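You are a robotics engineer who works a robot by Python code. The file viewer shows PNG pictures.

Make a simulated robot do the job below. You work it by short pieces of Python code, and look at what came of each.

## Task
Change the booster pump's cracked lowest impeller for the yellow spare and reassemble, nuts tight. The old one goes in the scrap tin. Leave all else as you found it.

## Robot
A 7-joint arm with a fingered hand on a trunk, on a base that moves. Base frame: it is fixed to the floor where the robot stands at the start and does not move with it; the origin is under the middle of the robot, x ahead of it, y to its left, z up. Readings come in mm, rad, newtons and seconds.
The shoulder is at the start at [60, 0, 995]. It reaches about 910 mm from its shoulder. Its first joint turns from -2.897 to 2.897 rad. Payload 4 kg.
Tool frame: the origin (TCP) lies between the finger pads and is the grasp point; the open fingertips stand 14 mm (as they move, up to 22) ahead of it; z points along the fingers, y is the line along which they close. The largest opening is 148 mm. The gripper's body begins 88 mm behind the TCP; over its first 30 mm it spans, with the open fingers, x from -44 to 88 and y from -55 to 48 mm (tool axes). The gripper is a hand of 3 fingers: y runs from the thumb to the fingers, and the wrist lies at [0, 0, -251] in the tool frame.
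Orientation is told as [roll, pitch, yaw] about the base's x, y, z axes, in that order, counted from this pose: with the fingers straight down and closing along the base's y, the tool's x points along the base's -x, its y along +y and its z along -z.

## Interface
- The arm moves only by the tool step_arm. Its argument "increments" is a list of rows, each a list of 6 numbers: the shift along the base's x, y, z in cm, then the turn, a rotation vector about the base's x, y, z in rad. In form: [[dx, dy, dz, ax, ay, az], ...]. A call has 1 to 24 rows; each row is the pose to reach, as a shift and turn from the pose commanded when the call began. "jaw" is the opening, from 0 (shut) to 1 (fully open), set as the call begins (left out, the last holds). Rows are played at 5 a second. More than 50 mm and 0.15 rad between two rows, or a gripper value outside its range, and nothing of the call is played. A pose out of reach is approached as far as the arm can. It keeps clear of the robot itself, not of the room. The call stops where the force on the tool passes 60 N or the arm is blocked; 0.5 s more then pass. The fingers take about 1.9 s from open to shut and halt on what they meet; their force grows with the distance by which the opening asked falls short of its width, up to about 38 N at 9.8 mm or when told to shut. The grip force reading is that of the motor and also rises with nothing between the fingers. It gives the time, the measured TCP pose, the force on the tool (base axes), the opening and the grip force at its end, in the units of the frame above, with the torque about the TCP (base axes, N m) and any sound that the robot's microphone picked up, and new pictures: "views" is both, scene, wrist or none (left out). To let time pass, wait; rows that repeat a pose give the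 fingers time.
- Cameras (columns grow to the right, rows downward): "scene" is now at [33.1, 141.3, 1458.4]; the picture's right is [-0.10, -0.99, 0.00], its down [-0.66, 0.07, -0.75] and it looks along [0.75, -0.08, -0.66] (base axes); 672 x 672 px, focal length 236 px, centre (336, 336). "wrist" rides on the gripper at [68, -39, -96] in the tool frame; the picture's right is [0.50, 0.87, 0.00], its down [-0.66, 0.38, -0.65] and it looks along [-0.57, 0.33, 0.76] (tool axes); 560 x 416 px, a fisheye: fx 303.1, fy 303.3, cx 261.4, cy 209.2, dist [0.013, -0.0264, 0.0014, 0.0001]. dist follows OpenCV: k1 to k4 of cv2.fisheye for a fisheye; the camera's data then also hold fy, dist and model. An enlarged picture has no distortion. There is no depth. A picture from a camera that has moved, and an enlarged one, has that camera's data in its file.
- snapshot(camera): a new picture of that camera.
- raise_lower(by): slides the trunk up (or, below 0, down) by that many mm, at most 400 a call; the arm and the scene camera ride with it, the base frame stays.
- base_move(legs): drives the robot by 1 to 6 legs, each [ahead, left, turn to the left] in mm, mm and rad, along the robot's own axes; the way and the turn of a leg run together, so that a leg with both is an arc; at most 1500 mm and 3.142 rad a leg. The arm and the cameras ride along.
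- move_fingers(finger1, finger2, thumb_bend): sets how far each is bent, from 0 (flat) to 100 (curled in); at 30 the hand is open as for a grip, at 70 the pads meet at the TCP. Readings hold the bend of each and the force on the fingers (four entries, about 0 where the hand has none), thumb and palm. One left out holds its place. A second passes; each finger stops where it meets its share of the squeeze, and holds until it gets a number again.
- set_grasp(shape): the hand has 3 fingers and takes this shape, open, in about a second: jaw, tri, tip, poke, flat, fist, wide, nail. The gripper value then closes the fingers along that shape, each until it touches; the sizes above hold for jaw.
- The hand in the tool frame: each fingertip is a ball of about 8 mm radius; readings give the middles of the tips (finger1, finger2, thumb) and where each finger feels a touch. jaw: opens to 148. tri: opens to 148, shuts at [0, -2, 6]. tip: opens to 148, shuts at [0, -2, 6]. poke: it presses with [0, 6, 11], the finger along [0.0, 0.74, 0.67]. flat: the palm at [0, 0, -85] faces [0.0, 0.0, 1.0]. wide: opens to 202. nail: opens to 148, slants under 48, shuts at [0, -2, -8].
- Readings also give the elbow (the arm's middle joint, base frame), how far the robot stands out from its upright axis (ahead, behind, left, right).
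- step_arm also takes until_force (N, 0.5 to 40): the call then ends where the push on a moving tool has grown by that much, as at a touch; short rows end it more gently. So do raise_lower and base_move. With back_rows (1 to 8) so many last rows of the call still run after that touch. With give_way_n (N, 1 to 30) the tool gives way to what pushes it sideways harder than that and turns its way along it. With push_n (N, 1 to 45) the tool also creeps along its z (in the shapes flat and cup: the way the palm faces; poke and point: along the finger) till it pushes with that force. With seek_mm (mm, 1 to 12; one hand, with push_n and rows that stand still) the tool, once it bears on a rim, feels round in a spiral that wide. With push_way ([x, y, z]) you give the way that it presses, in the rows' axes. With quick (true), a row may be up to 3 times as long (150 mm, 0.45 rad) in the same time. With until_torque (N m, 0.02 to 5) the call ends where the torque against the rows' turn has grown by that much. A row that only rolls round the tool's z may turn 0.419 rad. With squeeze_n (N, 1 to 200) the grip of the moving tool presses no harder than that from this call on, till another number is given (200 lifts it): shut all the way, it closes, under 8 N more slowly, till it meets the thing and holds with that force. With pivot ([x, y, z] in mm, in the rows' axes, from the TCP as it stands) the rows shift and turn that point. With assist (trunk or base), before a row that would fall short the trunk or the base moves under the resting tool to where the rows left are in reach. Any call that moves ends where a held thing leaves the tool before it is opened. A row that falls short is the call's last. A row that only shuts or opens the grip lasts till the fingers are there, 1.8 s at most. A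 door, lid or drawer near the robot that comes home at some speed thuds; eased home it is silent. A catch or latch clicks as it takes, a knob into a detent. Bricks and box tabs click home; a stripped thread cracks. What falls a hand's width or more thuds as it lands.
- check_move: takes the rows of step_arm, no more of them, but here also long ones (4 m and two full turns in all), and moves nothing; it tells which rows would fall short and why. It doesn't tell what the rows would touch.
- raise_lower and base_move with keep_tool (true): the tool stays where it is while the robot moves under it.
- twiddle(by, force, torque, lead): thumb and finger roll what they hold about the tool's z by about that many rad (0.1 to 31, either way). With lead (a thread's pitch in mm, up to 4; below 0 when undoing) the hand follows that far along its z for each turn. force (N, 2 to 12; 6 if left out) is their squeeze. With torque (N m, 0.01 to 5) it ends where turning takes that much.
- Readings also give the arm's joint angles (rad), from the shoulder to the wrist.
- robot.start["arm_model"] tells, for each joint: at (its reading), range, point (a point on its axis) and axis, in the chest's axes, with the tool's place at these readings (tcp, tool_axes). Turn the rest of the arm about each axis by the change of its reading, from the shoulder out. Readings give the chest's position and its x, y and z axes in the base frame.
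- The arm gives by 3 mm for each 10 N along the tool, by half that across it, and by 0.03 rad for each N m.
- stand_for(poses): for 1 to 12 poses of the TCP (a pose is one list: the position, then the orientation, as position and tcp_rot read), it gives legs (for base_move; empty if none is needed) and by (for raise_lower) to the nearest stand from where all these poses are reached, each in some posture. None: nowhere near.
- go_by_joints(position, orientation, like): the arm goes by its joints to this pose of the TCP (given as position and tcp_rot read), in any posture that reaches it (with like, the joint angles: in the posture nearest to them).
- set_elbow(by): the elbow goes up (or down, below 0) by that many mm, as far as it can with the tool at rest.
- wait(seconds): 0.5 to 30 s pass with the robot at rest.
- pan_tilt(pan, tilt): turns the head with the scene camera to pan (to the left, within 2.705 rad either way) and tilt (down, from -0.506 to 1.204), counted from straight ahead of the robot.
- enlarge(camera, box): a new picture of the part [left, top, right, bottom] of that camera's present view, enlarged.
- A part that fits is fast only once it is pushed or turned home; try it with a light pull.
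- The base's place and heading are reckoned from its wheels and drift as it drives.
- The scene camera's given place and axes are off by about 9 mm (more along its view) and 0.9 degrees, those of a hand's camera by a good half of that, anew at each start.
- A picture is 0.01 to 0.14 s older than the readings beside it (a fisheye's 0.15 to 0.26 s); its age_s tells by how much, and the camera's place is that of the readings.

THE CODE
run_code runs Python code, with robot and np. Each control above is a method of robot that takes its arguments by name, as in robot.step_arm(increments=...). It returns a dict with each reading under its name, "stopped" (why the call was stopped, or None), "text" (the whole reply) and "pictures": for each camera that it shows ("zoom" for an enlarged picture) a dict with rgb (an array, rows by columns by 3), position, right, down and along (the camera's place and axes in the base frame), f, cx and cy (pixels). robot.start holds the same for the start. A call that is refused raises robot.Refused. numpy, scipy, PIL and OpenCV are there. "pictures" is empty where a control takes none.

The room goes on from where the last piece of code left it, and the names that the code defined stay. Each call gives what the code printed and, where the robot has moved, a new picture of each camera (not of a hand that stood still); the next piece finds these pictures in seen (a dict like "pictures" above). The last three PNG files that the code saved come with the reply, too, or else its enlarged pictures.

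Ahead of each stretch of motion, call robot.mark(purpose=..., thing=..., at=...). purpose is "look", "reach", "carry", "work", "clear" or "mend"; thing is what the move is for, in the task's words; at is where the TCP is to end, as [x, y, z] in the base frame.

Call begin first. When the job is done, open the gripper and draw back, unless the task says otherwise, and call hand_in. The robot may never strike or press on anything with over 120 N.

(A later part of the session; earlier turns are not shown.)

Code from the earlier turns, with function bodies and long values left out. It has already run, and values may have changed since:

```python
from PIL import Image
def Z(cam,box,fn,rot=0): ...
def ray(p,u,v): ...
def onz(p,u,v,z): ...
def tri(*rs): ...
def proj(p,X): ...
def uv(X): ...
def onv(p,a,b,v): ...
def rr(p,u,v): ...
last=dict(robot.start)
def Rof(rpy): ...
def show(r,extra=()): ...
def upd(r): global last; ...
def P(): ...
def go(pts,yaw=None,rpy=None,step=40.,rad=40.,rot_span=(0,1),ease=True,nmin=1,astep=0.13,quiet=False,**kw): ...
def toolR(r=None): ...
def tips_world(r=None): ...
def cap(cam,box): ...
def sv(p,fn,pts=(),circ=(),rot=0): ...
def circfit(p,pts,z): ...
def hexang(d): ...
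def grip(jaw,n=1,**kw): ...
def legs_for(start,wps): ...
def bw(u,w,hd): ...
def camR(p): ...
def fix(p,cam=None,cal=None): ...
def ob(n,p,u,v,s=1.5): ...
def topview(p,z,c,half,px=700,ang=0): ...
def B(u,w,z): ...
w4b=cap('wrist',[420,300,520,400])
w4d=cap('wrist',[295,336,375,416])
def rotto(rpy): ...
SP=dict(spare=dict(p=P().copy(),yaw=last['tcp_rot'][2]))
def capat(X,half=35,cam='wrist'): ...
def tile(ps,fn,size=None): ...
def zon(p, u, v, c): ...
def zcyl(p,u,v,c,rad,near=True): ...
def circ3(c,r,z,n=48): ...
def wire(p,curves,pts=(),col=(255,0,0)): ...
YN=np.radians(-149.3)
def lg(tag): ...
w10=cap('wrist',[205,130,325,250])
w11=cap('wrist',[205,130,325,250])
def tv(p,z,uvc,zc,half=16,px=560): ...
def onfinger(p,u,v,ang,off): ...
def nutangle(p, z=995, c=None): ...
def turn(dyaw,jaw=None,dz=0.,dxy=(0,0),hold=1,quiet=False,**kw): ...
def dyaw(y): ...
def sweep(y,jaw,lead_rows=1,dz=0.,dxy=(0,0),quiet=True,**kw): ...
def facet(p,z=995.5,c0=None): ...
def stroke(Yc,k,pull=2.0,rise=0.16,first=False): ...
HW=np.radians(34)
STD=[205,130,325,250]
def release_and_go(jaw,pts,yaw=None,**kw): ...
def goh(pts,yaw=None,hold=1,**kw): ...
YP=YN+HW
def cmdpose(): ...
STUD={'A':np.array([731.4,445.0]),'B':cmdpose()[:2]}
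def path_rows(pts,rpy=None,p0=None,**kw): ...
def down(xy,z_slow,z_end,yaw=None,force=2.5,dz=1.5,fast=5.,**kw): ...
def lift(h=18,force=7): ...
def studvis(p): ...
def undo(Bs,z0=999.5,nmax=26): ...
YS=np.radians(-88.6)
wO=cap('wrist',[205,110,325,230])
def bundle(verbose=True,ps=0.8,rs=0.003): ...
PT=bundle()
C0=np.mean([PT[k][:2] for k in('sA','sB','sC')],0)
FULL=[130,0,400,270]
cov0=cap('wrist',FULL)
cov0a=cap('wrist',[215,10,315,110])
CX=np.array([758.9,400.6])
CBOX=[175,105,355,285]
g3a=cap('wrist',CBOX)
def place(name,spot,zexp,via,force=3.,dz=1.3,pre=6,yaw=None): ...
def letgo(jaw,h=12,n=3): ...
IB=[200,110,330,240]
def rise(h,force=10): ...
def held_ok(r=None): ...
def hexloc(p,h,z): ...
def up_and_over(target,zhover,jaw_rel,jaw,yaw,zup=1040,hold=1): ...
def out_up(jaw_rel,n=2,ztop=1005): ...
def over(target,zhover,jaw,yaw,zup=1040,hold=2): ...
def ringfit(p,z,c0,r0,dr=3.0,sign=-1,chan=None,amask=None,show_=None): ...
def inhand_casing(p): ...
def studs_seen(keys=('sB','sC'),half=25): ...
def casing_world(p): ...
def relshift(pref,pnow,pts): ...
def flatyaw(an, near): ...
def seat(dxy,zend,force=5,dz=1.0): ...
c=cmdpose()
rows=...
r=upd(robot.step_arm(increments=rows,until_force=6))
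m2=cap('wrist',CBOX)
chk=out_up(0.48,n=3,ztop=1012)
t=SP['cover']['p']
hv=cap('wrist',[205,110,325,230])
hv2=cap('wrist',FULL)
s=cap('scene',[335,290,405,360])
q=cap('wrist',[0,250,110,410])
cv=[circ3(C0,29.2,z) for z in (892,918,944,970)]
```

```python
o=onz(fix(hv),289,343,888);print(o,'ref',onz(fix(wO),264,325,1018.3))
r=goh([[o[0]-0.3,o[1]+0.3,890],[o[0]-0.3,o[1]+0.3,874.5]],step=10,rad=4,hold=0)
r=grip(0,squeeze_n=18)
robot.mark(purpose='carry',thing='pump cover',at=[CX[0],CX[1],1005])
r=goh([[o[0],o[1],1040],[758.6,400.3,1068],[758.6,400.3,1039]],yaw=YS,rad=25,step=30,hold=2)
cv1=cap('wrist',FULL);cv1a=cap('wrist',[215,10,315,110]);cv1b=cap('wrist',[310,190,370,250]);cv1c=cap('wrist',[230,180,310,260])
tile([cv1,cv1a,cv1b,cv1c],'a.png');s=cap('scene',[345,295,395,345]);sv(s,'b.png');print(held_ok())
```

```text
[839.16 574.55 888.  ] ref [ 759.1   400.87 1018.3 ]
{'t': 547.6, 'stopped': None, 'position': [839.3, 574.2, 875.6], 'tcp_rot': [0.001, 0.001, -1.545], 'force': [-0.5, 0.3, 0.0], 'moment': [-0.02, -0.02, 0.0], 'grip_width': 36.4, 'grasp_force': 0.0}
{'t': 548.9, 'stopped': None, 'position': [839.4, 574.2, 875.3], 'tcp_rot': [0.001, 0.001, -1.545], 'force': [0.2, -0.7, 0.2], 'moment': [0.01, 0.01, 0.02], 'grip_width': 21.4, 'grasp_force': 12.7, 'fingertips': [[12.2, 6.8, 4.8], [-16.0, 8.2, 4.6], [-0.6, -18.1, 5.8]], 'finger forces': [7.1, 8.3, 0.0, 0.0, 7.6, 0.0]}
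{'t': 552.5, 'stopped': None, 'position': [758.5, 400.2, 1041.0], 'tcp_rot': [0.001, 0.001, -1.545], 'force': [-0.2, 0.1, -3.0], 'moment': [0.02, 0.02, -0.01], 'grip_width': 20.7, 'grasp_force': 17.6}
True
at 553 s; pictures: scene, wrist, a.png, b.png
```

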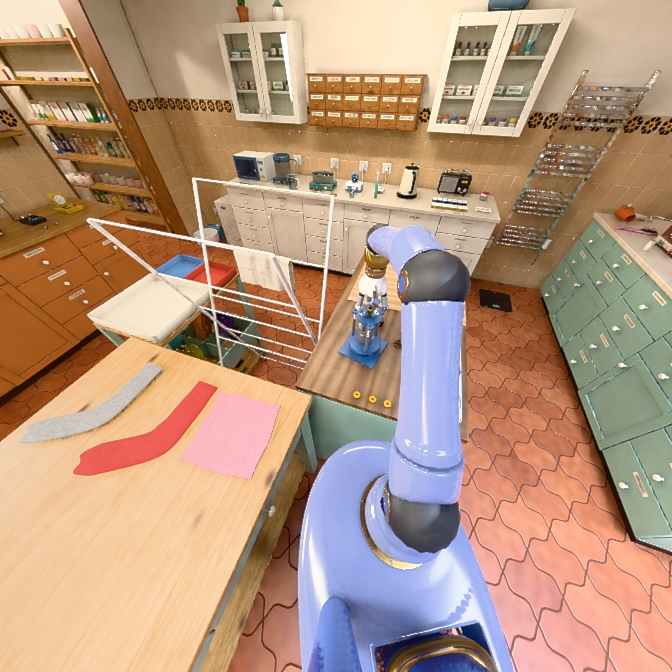

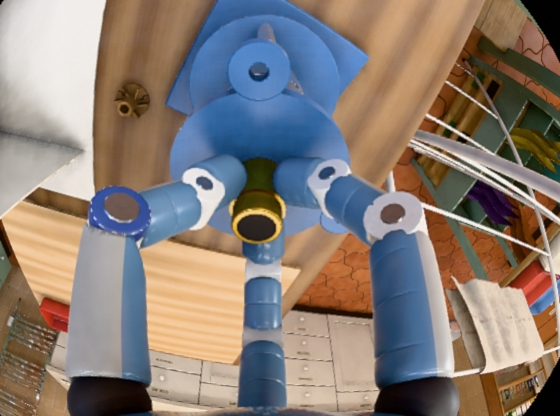

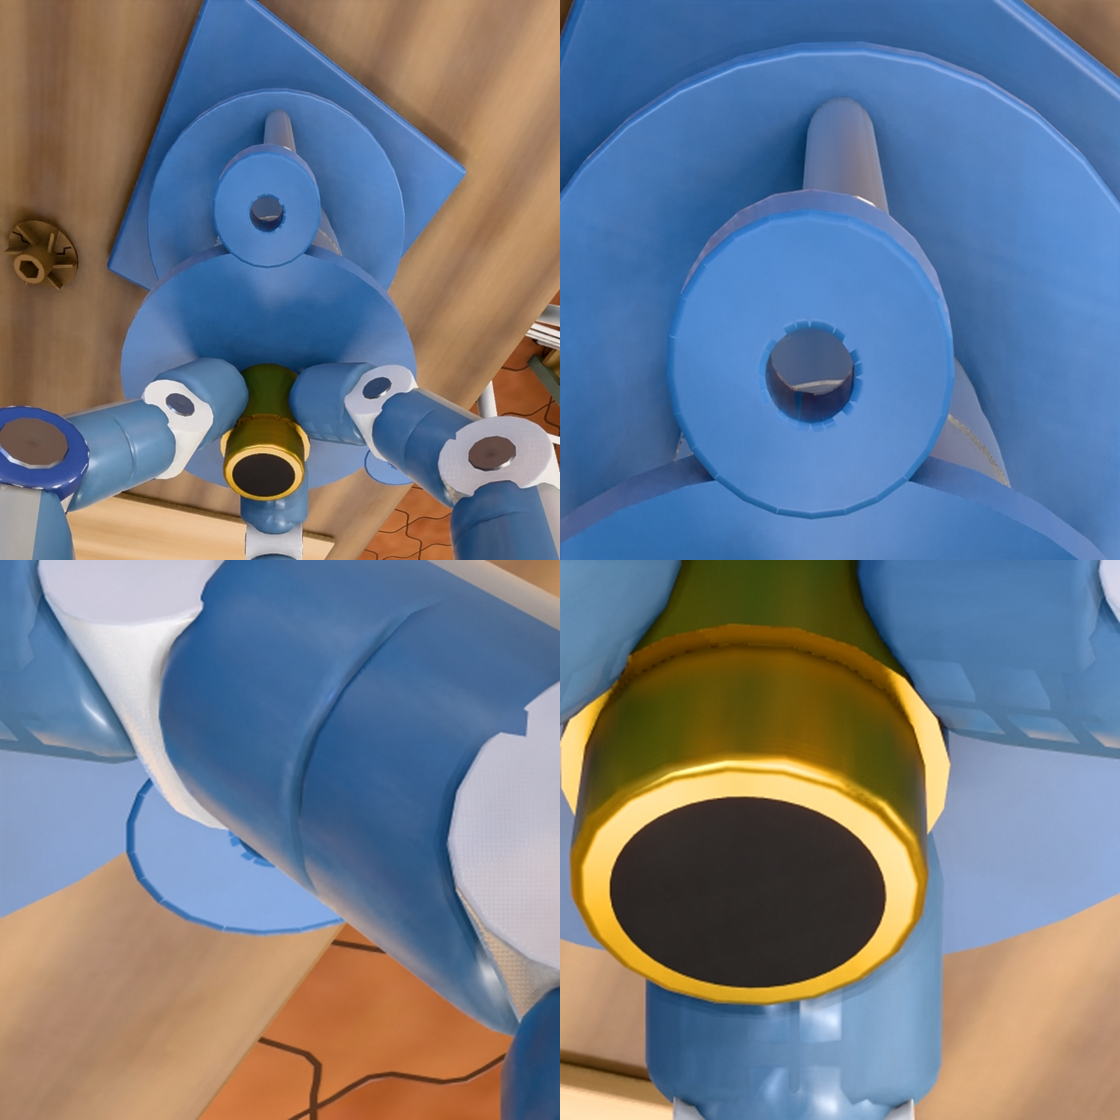

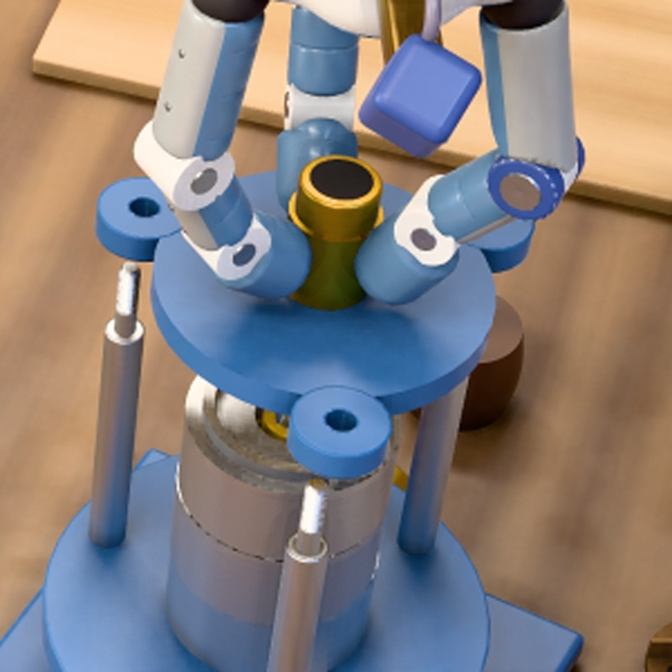

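```python
def ear(p,z,c0): return ringfit(p,z,c0,13,dr=2.5,sign=-1)
earA_now=[(108,345),(140,255),(250,207),(360,255),(393,350),(355,480),(250,519),(135,465)]
earA_0=[(156,365),(190,255),(298,205),(408,255),(440,360),(405,468),(298,510),(185,460)]
disc_now=[(121,365),(150,290),(215,253),(325,256),(385,292),(415,360),(205,478),(345,473)]
disc_0=[(132,365),(160,290),(228,254),(335,255),(398,292),(427,362),(215,481),(352,478)]
for nm,p,pa,ea,dd,z in (('seated',cov0,cov0a,earA_0,disc_0,982.3),('now',cv1,cv1a,earA_now,disc_now,P()[2]-23.5)):
    a=circfit(fix(pa),ea,z);d_=circfit(fix(p),dd,z);print(nm,a,d_,np.degrees(np.arctan2(*(a[0]-d_[0])[::-1])),np.linalg.norm(a[0]-d_[0]))
    print(' fit',ringfit(p,z,d_[0],43.5,dr=1.5,sign=1,chan=(1,0,-1)),ringfit(pa,z,a[0],13,dr=1.5))
print('stud A seated view',onz(fix(cov0a),289,417,998.5))
print('plate',[onz(fix(p),*q,850.8) for p,q in ((cov0,(488,186)),(cv1,(465,171)),(cov0,(91,287)),(cv1,(108,266)))])
print('rod base',onz(fix(cov0a),283,130,891),onz(fix(cv1a),282,98,891))
print('earB',circfit(fix(cv1b),[(150,222),(128,270),(145,330),(200,362),(280,373),(340,363)],P()[2]-23.5))
print('outlet',onz(fix(cv1c),188,332,P()[2]+13))
```

```text
seated (array([732.7 , 444.13]), np.float64(12.82558626772309), np.float64(0.41545376130515344)) (array([759.46, 399.27]), np.float64(44.823528198650514), np.float64(0.9085405737200318)) 120.81684708063227 52.23276689326959
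 fit (array([759.42, 399.02]), 44.593323384922094, 106) (array([731.74, 444.78]), 12.903917192405476, 92)
now (array([730.61, 441.82]), np.float64(13.056442722627239), np.float64(0.33224605913638605)) (array([757.43, 398.73]), np.float64(43.99947935438171), np.float64(0.5370632780326048)) 121.89397717070526 50.75208764766322
 fit (array([757.73, 398.26]), 44.4083739632354, 63) (array([730.09, 442.69]), 13.09760261428588, 86)
stud A seated view [731.4  444.44 998.5 ]
plate [array([829.32, 475.76, 850.8 ]), array([831.74, 475.6 , 850.8 ]), array([684.23, 327.21, 850.8 ]), array([687.22, 326.59, 850.8 ])]
rod base [728.33 449.2  891.  ] [730.35 449.66 891.  ]
earB (array([811.42, 398.86]), np.float64(12.57842157439698), np.float64(0.2406886517880391))
outlet [ 756.51  398.65 1054.  ]
at 553 s; pictures: none, as the robot has not moved
```

```python
c=cmdpose();print(c)
r=goh([[c[0]+2.9,c[1]+1.8,1036],[c[0]+2.9,c[1]+1.8,1032.5]],yaw=last['tcp_rot'][2]-0.007,step=3,rad=2,hold=2)
e1=cap('wrist',[230,42,290,102]);sv(e1,'a.png');s=cap('scene',[345,295,395,345]);sv(s,'b.png')
```

```text
[ 758.43  400.24 1038.9 ]
{'t': 554.0, 'stopped': None, 'position': [760.3, 402.4, 1031.8], 'tcp_rot': [0.003, 0.002, -1.554], 'force': [0.1, 0.7, -1.1], 'moment': [0.02, 0.0, -0.01], 'grip_width': 20.6, 'grasp_force': 18.0}
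at 554 s; pictures: scene, wrist, a.png, b.png
```

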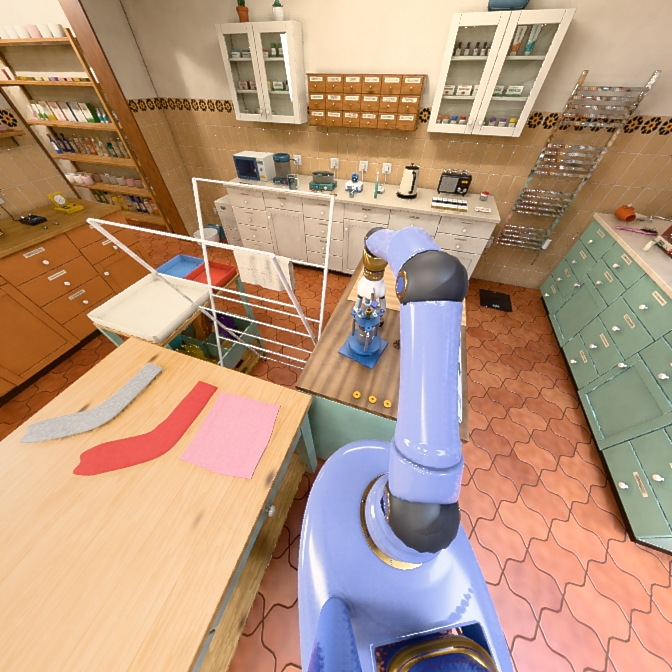

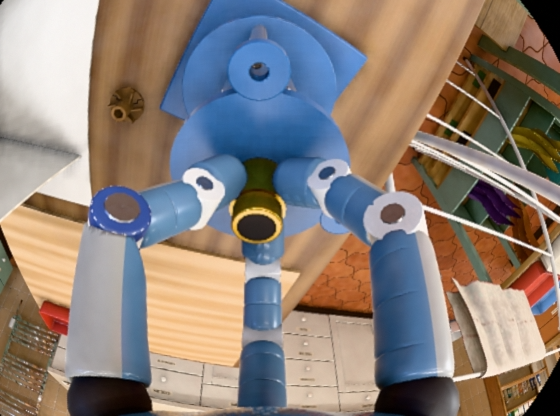

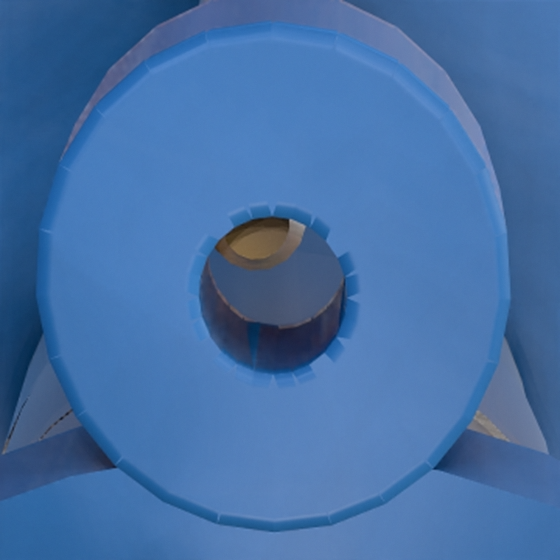

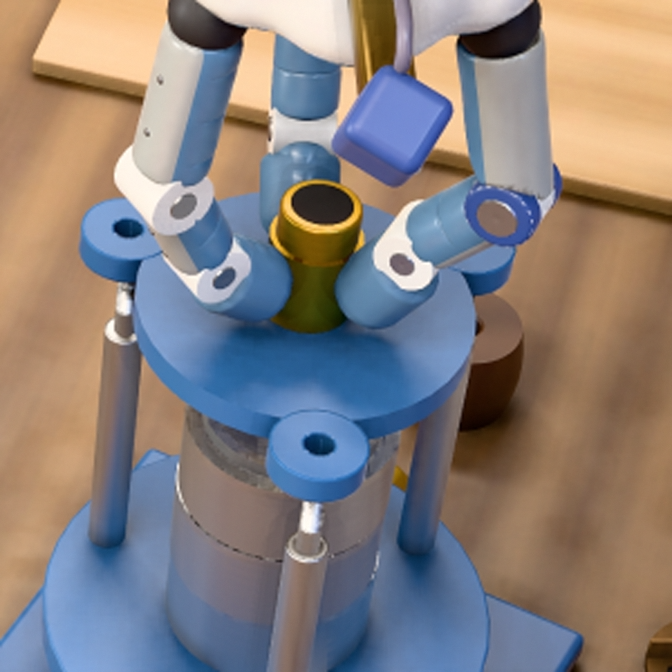

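```python
s=cap('scene',[348,310,378,340]);sv(s,'a.png')
s_prev=None
```

```text
at 554 s; pictures: a.png
```

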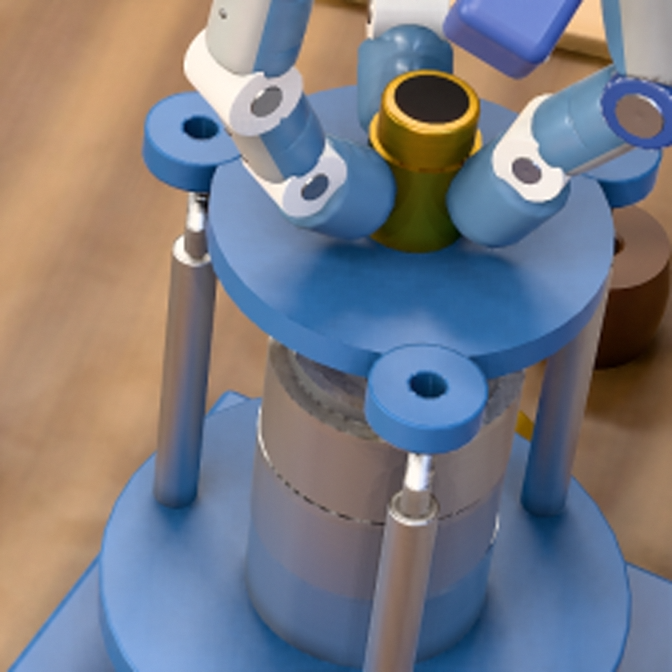

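```python
c=cmdpose();print(c)
rows=[[-0.04,0.025,-0.03,0,0,0],[-0.07,0.045,-0.08,0,0,0]]
z=-0.8
while c[2]+z>1000: z-=1.3 if (c[2]+z>1026 or c[2]+z<1011) else 2.2;rows.append([-0.07,0.045,z/10,0,0,0])
print(len(rows))
r=upd(robot.step_arm(increments=rows,until_force=7));show(r,['finger forces'])
e2=cap('wrist',[215,10,315,110]);f2=cap('wrist',FULL);tile([e2,cov0a,f2,cov0],'a.png');s=cap('scene',[345,300,395,350]);sv(s,'b.png')
```

```text
[ 761.43  402.17 1032.71]
22
{'t': 558.9, 'stopped': "stopped in row 22: the force on the tool changed by as much as was asked; the commanded pose now lies on the row's line, as far along as the tool got", 'position': [760.3, 403.6, 1005.1], 'tcp_rot': [0.001, 0.002, -1.554], 'force': [-0.5, 0.6, -1.5], 'moment': [-0.03, 0.05, 0.02], 'grip_width': 20.6, 'grasp_force': 17.8, 'finger forces': [12.8, 19.2, 0.0, 0.0, 17.8, 0.1]}
at 559 s; pictures: scene, wrist, a.png, b.png
```

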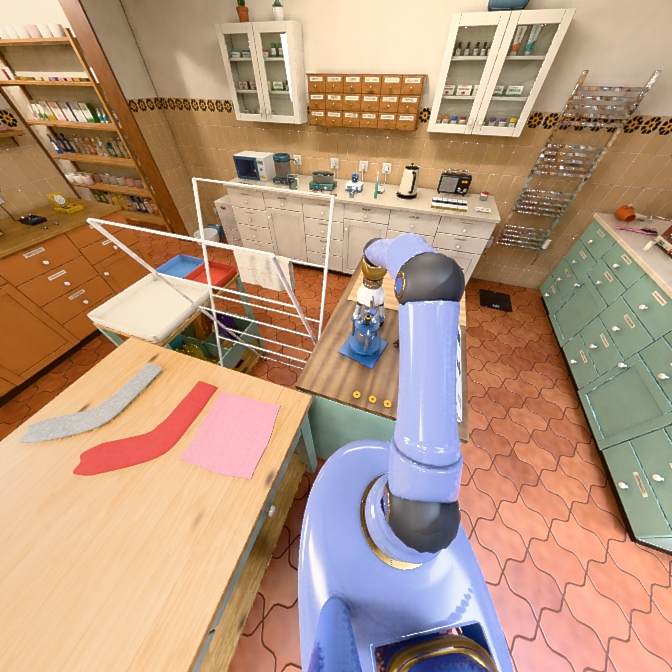

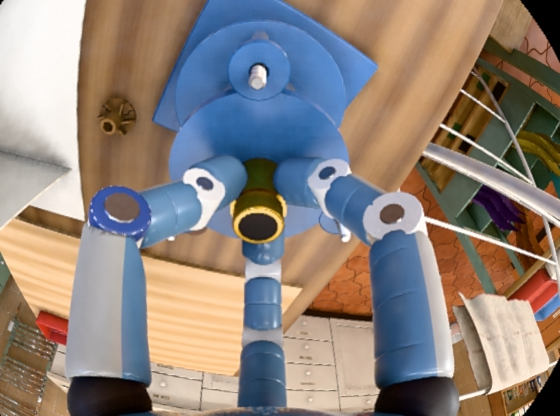

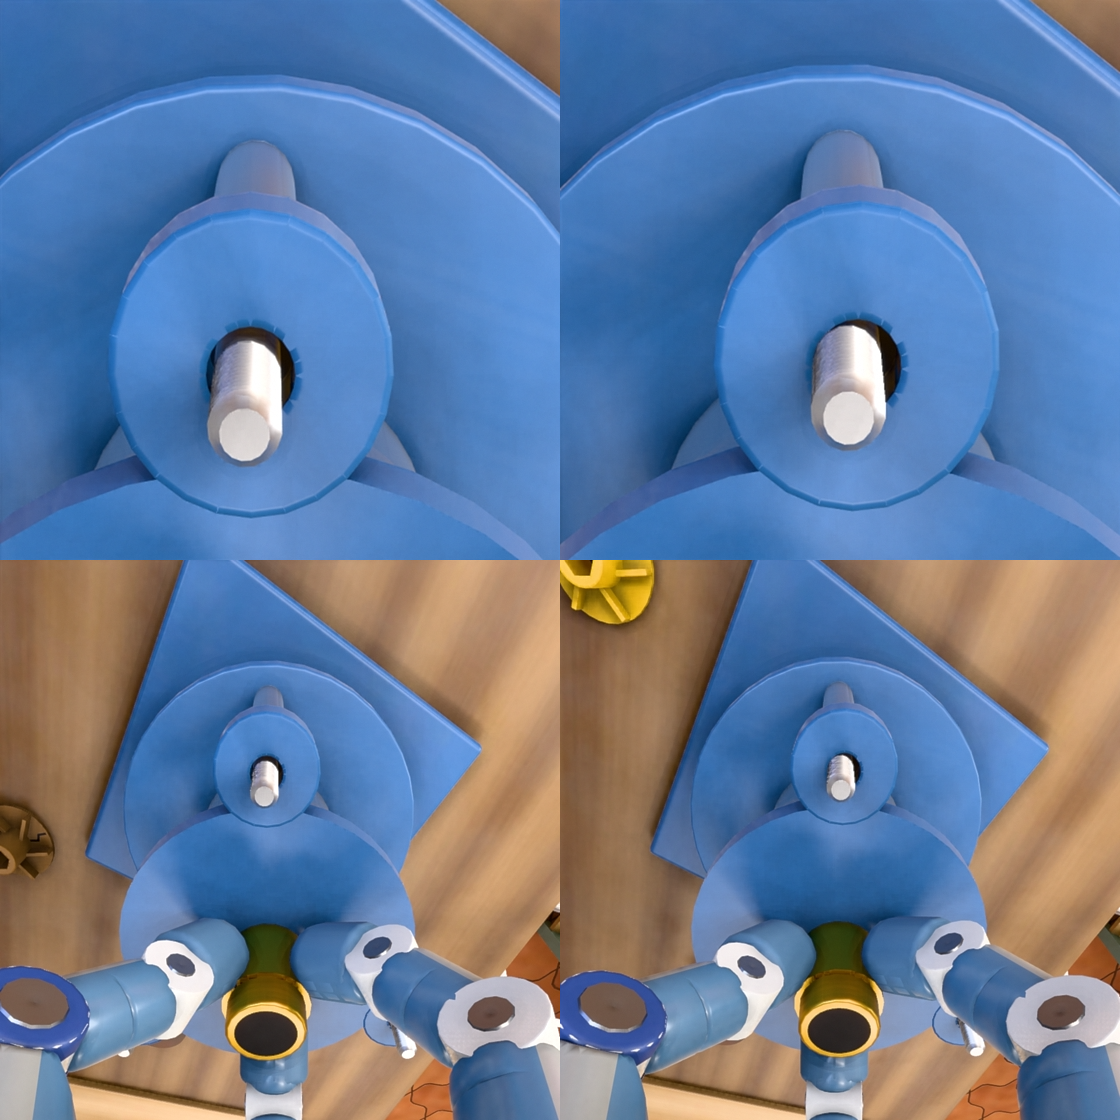

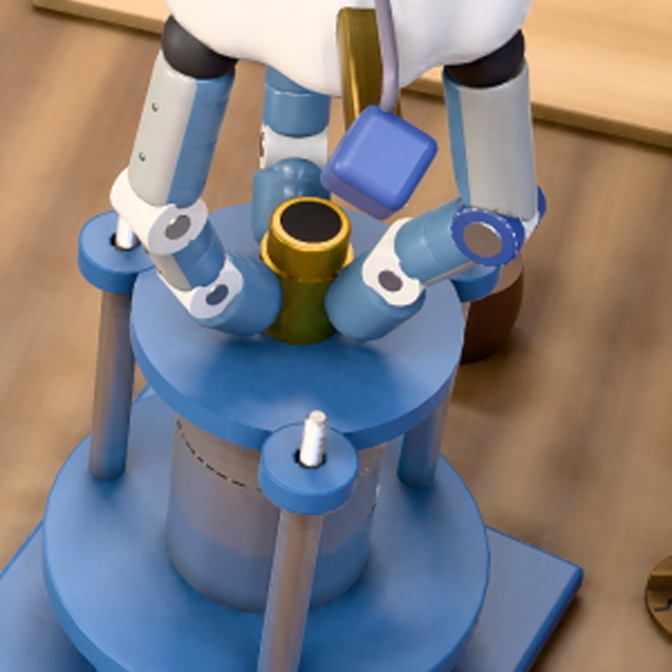

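```python
print(SP, STUD, PT, YN,HW,YP,YS)
print(STD,IB,CBOX,FULL)
a=robot.snapshot(camera='wrist')['pictures']['wrist'];b=robot.snapshot(camera='scene')['pictures']['scene']
Image.fromarray(a['rgb']).save('a.png');Image.fromarray(b['rgb']).save('b.png')
```

```text
{'spare': {'p': array([629.2, 430.5, 871.8]), 'yaw': -1.535}, 'nutA': {'p': array([678.6, 596.2, 852.8]), 'yaw': np.float64(-2.0123646275494624)}, 'nutB': {'p': array([627.8, 582.4, 854.9]), 'yaw': np.float64(-2.0123646275494624)}, 'nutC': {'p': array([578.1, 573.2, 855.9]), 'yaw': np.float64(-2.0123646275494624)}, 'cover': {'p': array([836.8, 571.5, 874.5]), 'yaw': -1.543, 'cmd': array([836.99, 573.39, 873.77])}, 'cas3': {'p': array([743.9, 592.5, 860. ]), 'yaw': -1.543, 'cmd': array([744.61, 592.08, 859.37])}, 'imp3': {'p': array([769.2, 512.1, 866.7]), 'yaw': -1.552, 'cmd': array([769.34, 512.66, 866.7 ])}, 'cas2': {'p': array([692. , 519.9, 859.7]), 'yaw': -1.543, 'cmd': array([691.93, 521.39, 859.93])}, 'imp2': {'p': array([641. , 368. , 867.9]), 'yaw': -1.539, 'cmd': array([640.99, 368.04, 865.57])}, 'cas1': {'p': array([614. , 505.2, 862.8]), 'yaw': -1.545, 'cmd': array([613.42, 505.51, 861.83])}, 'old': {'p': array([650.9, 309.4, 865.9]), 'yaw': -1.544, 'cmd': array([651.1 , 308.86, 865.57])}} {'A': array([731.4, 445. ]), 'B': array([810.47, 401.33]), 'C': array([733.89, 354.11])} {'outlet': array([ 757.74,  401.89, 1019.9 ]), 'plL': array([831.  , 474.35, 850.86]), 'plN': array([685.56, 471.66, 850.67]), 'prop': array([543.06, 545.5 , 842.87]), 'sA': array([732.09, 444.41, 998.51]), 'sB': array([810.8 , 400.72, 998.85]), 'sC': array([733.54, 354.63, 998.68]), 'spare': array([631.06, 429.47, 866.65])} -2.6057765732275344 0.5934119456780721 -2.0123646275494624 -1.546361717266976
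[205, 130, 325, 250] [200, 110, 330, 240] [175, 105, 355, 285] [130, 0, 400, 270]
at 559 s; pictures: a.png, b.png
```

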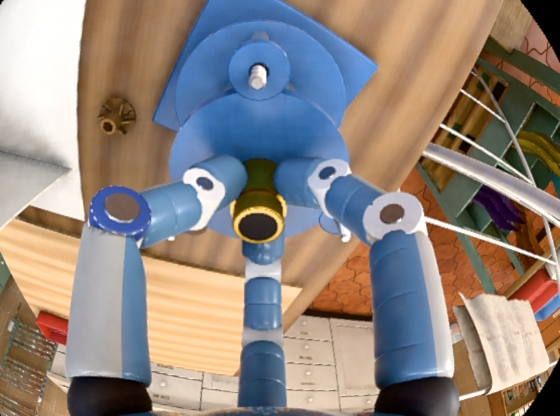

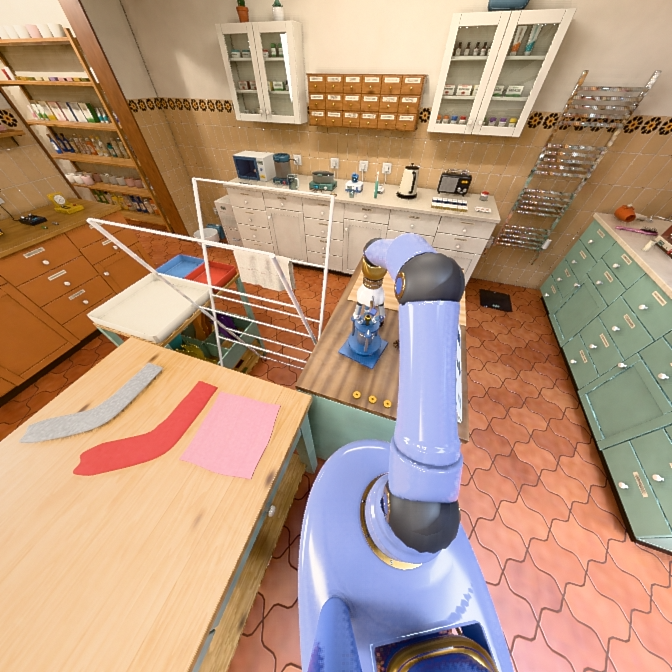

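```python
pS=capat([628,583,850],half=30,cam='scene')
im=wire(pS,[circ3([SP[k]['p'][0],SP[k]['p'][1],853],13) if False else [[SP[k]['p'][0]+13*np.cos(a),SP[k]['p'][1]+13*np.sin(a),853] for a in np.linspace(0,6.3,30)] for k in('nutA','nutB','nutC')])
im.save('a.png')
import os
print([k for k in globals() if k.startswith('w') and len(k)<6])
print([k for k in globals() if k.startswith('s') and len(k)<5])
print([f for f in os.listdir('.') if f.endswith('png')])
tile([w10,w11,w4b,w4d],'b.png')
```

```text
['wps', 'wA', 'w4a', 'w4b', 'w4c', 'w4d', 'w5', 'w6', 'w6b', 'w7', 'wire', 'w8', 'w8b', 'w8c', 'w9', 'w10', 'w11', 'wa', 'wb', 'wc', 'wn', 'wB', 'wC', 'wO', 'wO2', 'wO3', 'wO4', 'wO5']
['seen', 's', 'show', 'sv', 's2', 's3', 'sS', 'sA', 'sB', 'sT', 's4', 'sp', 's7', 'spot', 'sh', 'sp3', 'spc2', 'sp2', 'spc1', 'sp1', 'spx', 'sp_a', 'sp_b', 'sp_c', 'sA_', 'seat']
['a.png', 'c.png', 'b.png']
at 559 s; pictures: a.png, b.png
```

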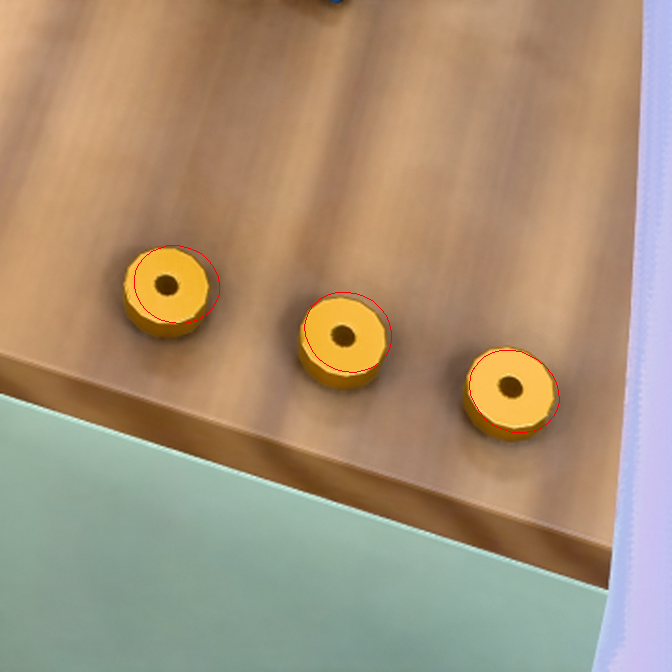

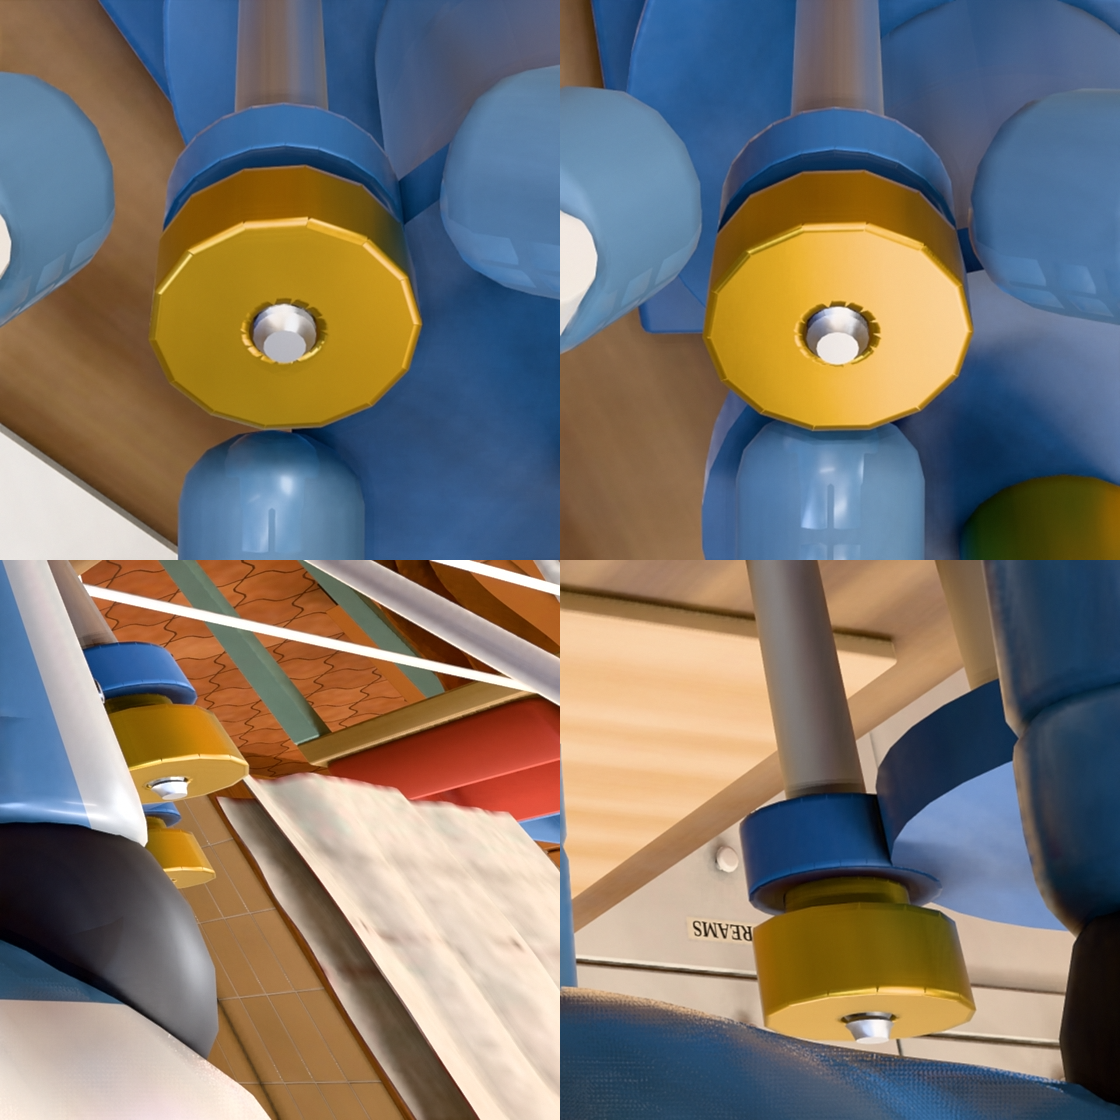

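```python
NS={}
for k,uvp in zip('ABC',[(166.5,285.5),(343.5,336),(510,387)]):
    NS[k]=onz(fix(pS),*uvp,854);print(k,NS[k],SP['nut'+k]['p'])
robot.mark(purpose='clear',thing='pump cover',at=[760,404,1045])
r=out_up(0.28,n=2,ztop=1045)
print(last['force'])
tgt=(NS['A'][:2]+SP['nutA']['p'][:2])/2
robot.mark(purpose='reach',thing='nut',at=[float(tgt[0]),float(tgt[1]),855.5])
c=cmdpose()
r=goh([[c[0],c[1],1052],[tgt[0]+15,tgt[1]-30,1040],[tgt[0],tgt[1],950],[tgt[0],tgt[1],876]],yaw=YP,rad=35,hold=2,jaw=0.245,rot_span=(0.1,0.7))
pa=cap('wrist',FULL);pb=capat([tgt[0],tgt[1],854],half=45);sv(pa,'a.png');sv(pb,'b.png')
```

```text
A [680.87 598.77 854.  ] [678.6 596.2 852.8]
B [628.3  584.93 854.  ] [627.8 582.4 854.9]
C [579.7  573.27 854.  ] [578.1 573.2 855.9]
{'t': 561.2, 'stopped': None, 'position': [760.4, 402.5, 1047.3], 'tcp_rot': [0.003, 0.002, -1.554], 'force': [0.6, -0.2, -0.5], 'moment': [0.01, -0.01, -0.01], 'grip_width': 40.7, 'grasp_force': 0.0}
[0.6, -0.2, -0.5]
{'t': 564.0, 'stopped': None, 'position': [680.4, 598.4, 875.3], 'tcp_rot': [0.001, -0.001, -2.01], 'force': [0.1, -0.5, -0.1], 'moment': [0.01, 0.01, 0.04], 'grip_width': 36.9, 'grasp_force': 0.0}
at 564 s; pictures: scene, wrist, a.png, b.png
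```

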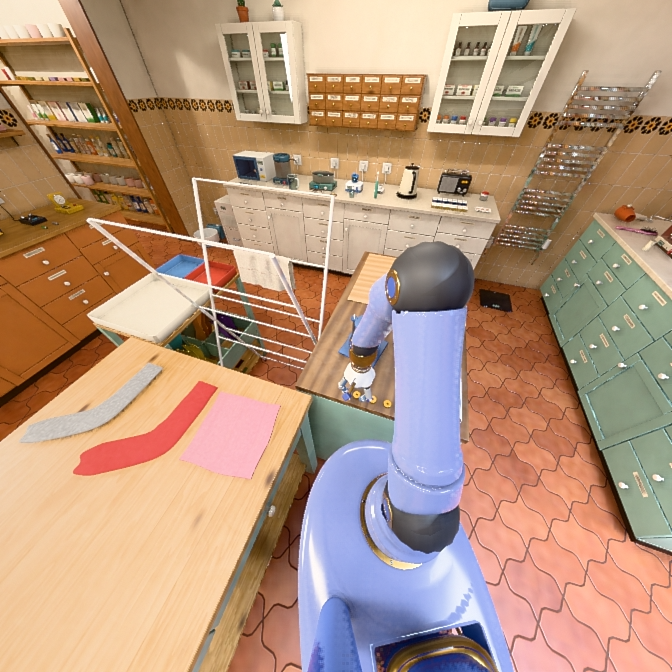

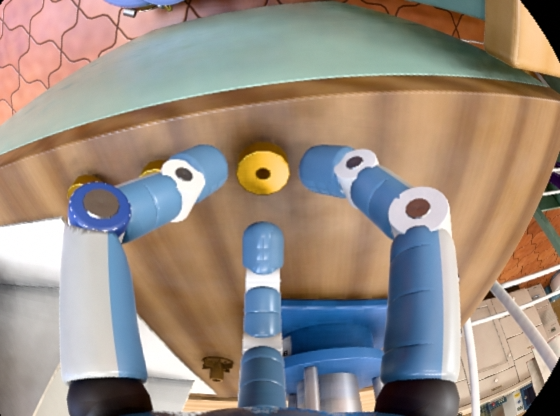

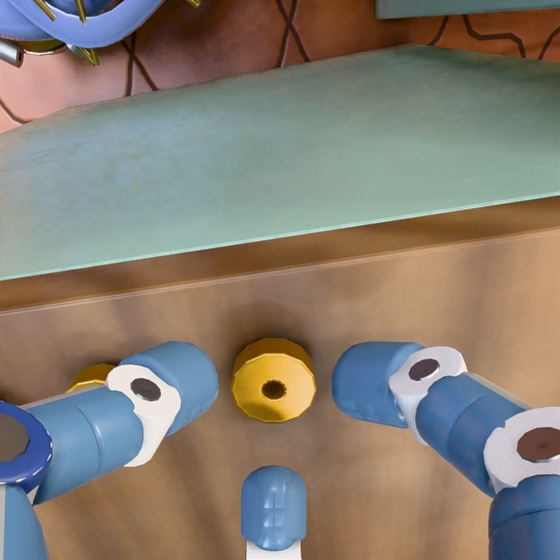

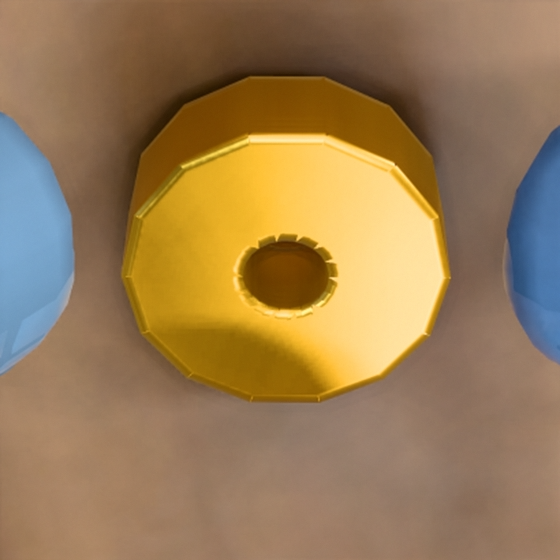

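```python
for z in (853,854,855,856):
    print(z,ringfit(fix(pb),z,tgt,12.9,dr=3.0,sign=-1), onz(fix(pb),286,276,z))
print(P(),cmdpose(),last['fingertips'])
```

```text
853 (array([679.23, 600.58]), 12.764796493796263, 94) [680.14 597.8  853.  ]
854 (array([679.18, 600.71]), 12.42486864891934, 109) [680.08 598.49 854.  ]
855 (array([679.13, 601.36]), 12.31796879710709, 89) [680.01 599.18 855.  ]
856 (array([679.08, 602.09]), 12.22565013273914, 72) [679.95 599.87 856.  ]
[680.4 598.4 875.3] [680.08 597.9  875.17] [[21.9, 13.1, 5.1], [-23.0, 12.9, 5.8], [0.2, -25.4, 5.8]]
at 564 s; pictures: scene, wrist
```

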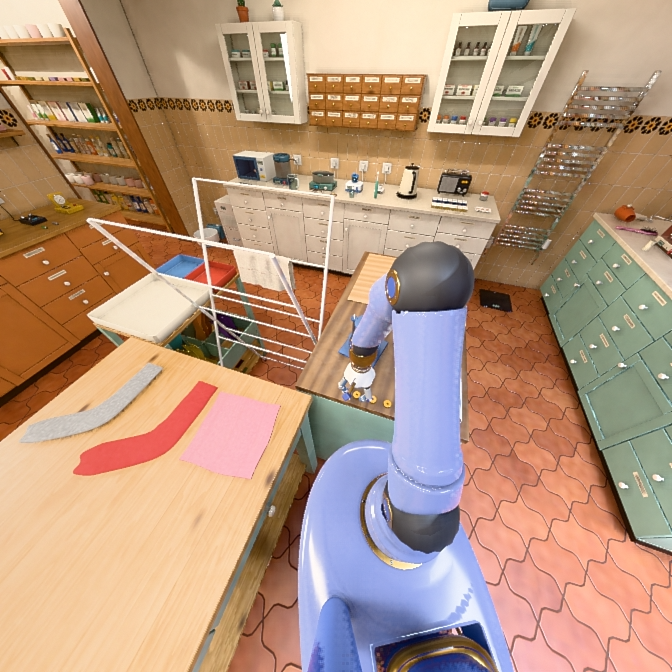

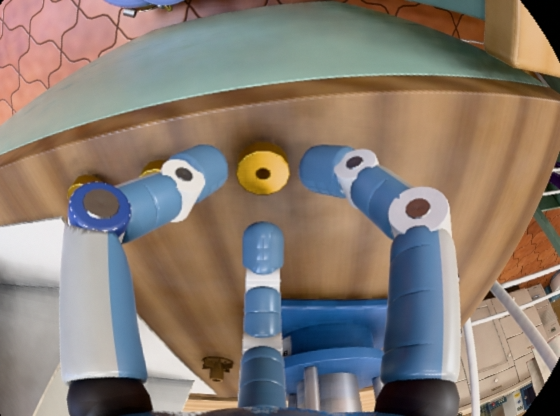

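```python
print(facet(pb,854))
robot.mark(purpose='reach',thing='nut',at=[680.1,598.3,857])
r=down([679.9,598.0],862,857,dz=1.7,force=4,fast=7)
p1=cap('wrist',STD)
r=grip(0.1,squeeze_n=10)
p2=cap('wrist',STD);tile([p1,p2],'a.png')
print(facet(p1,854),facet(p2,854),P())
```

```text
(array([680.06, 598.51]), np.float64(12.42), np.float64(4.9), 111)
{'t': 565.5, 'stopped': None, 'position': [680.5, 597.6, 857.9], 'tcp_rot': [0.001, -0.001, -2.01], 'force': [0.3, -0.2, -0.5], 'moment': [0.03, -0.01, -0.04], 'grip_width': 36.9, 'grasp_force': 0.0}
{'t': 566.5, 'stopped': None, 'position': [680.4, 597.7, 857.8], 'tcp_rot': [0.001, -0.001, -2.01], 'force': [-1.1, -0.1, -0.1], 'moment': [-0.02, 0.01, 0.02], 'grip_width': 22.8, 'grasp_force': 7.4, 'fingertips': [[15.7, 8.9, 6.1], [-15.7, 8.4, 5.3], [-0.7, -16.9, 5.1]], 'finger forces': [6.4, 5.7, 0.0, 0.0, 5.5, 0.0]}
(array([680.01, 599.09]), np.float64(12.58), np.float64(4.9), 116) (array([682.13, 599.27]), np.float64(12.36), np.float64(5.3), 92) [680.4 597.7 857.8]
at 567 s; pictures: scene, wrist, a.png
```

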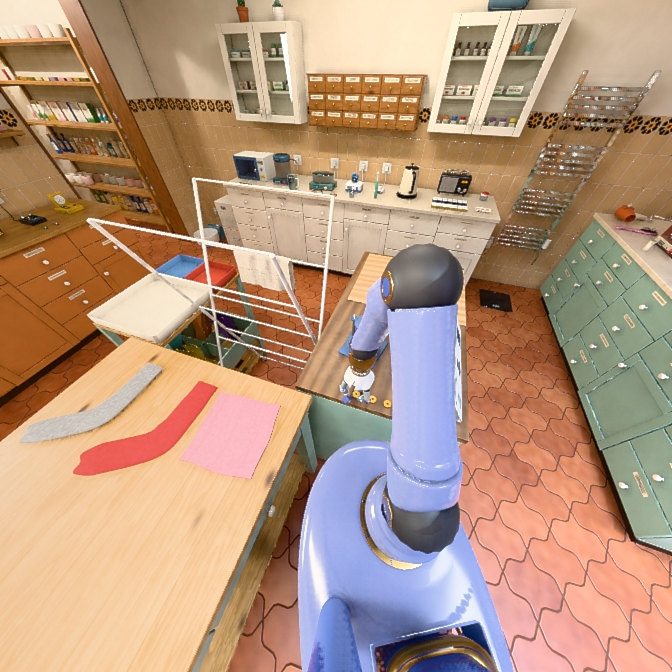

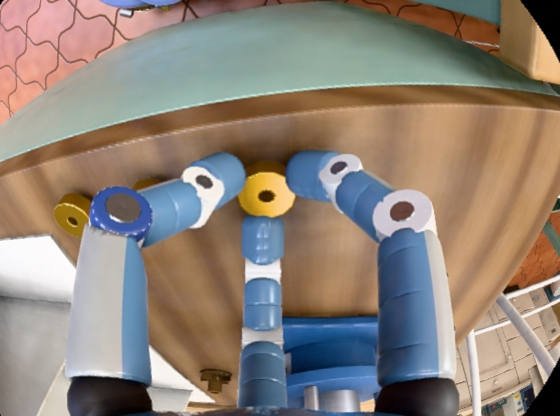

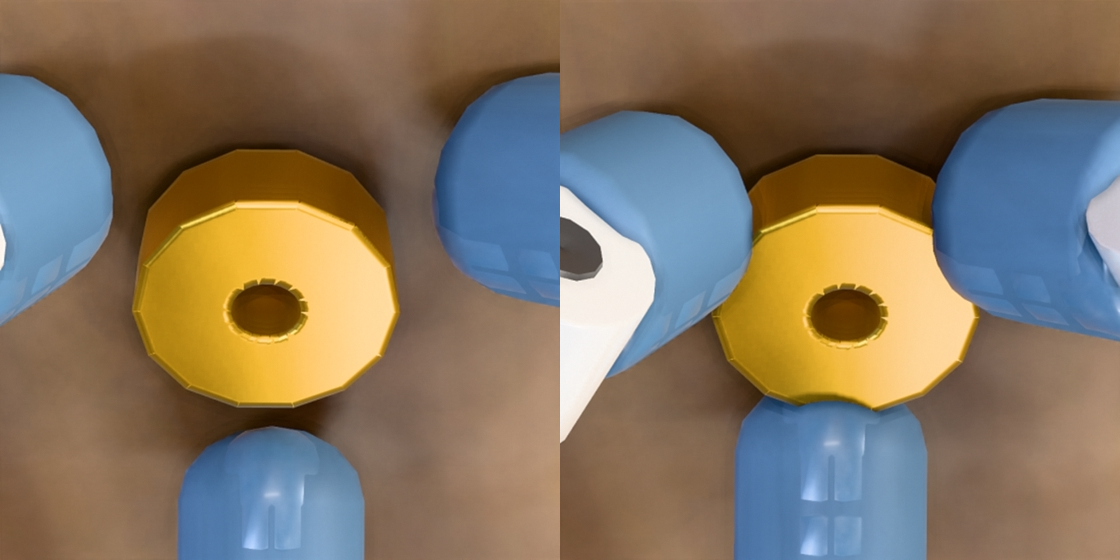

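```python
offA=facet(p2,854)[0]-P()[:2];print(offA)
t=STUD['A']-offA*0.6
robot.mark(purpose='carry',thing='nut',at=[float(t[0]),float(t[1]),1003.5])
c=cmdpose()
r=goh([[c[0],c[1],c[2]+40],[c[0]+10,c[1]-30,1010],[t[0]-8,t[1]+25,1048],[t[0],t[1],1030]],yaw=YP,rad=35,hold=2)
print(last['finger forces'])
pa=cap('wrist',STD);pb=cap('wrist',[215,105,315,205]);sv(pa,'a.png');
wire(pb,[],pts=[PT['sA']]).save('b.png')
```

```text
[1.73 1.57]
{'t': 569.1, 'stopped': None, 'position': [729.6, 442.9, 1030.0], 'tcp_rot': [0.003, 0.0, -2.017], 'force': [0.6, 0.6, 0.1], 'moment': [0.01, 0.03, 0.02], 'grip_width': 21.7, 'grasp_force': 6.7}
[6.5, 5.2, 0.1, 0.0, 5.2, 0.1]
at 569 s; pictures: scene, wrist, a.png, b.png
```

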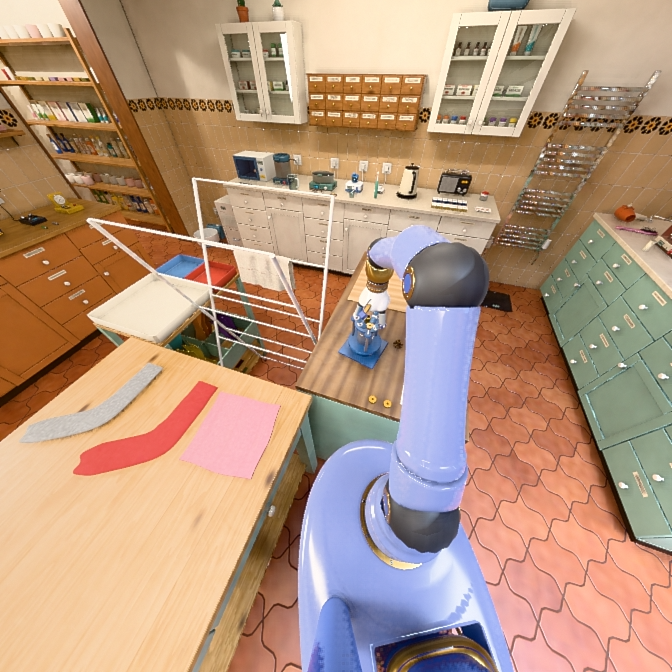

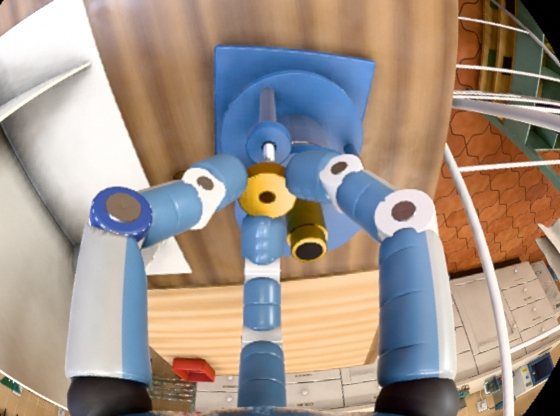

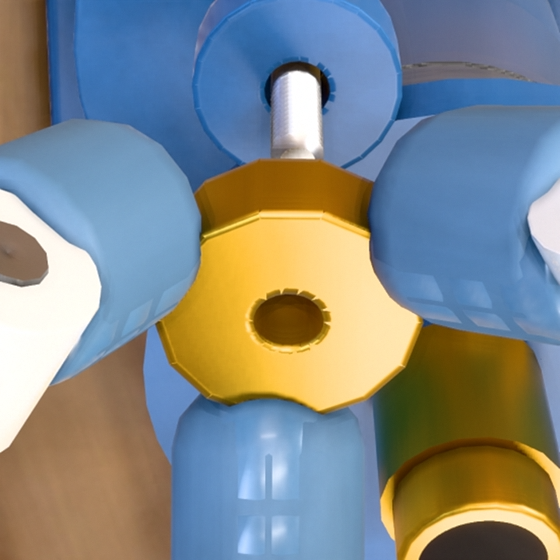

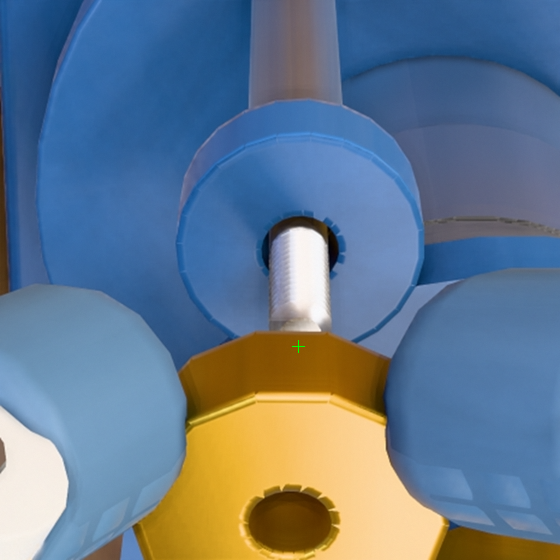

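```python
zt=P()[2]-3.8
print('nut',facet(pa,zt),onz(fix(pa),289,319,zt))
for z in (zt-1,zt,zt+1): print(z,facet(pa,z))
print('ear',ringfit(pb,982.5,PT['sA'],13.0,dr=2.5,sign=1),ringfit(pb,982.5,PT['sA'],13.0,dr=2.5,sign=-1))
print('stud chamfer start',[onz(fix(pb),301,318,z) for z in (995.5,996.5,997.5)])
print(P(),cmdpose(),last['fingertips'],last['touch'])
def studwire(p,c,ztop=998.7):
    cv=[[[c[0]+r*np.cos(a),c[1]+r*np.sin(a),z] for a in np.linspace(0,2*np.pi,30)] for r,z in ((2.9,ztop-1.9),(1.8,ztop),(2.9,982.5),(13,982.5))]
    return cv
def nutwire(c,zt):
    return [[[c[0]+r*np.cos(a),c[1]+r*np.sin(a),z] for a in np.linspace(0,2*np.pi,40)] for r,z in ((12.6,zt),(12.6,zt-9),(3.5,zt))]
nc=facet(pa,zt)[0]
wire(pb,studwire(pb,PT['sA'])+nutwire(nc,zt)).save('a.png')
```

```text
nut (array([730.6 , 445.16]), np.float64(12.52), np.float64(4.5), 90) [ 730.95  445.66 1026.2 ]
1025.2 (array([731.02, 444.7 ]), np.float64(12.42), np.float64(4.4), 91)
1026.2 (array([730.6 , 445.16]), np.float64(12.52), np.float64(4.5), 90)
1027.2 (array([730.52, 445.98]), np.float64(12.4), np.float64(4.5), 90)
ear (array([732.27, 445.44]), 12.569397377818543, 120) (array([732.51, 445.91]), 12.306232476749782, 85)
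stud chamfer start [array([732.23, 445.64, 995.5 ]), array([732.16, 446.26, 996.5 ]), array([732.08, 446.88, 997.5 ])]
[ 729.6  442.9 1030. ] [ 730.65  444.   1029.8 ] [[16.9, 9.0, 5.6], [-16.0, 8.7, 5.3], [-0.7, -16.9, 5.1]] [[12.2, 6.5, 6.1], [-10.1, 6.2, 5.2], [1.4, -11.0, 5.3]]
at 569 s; pictures: scene, wrist, a.png
```

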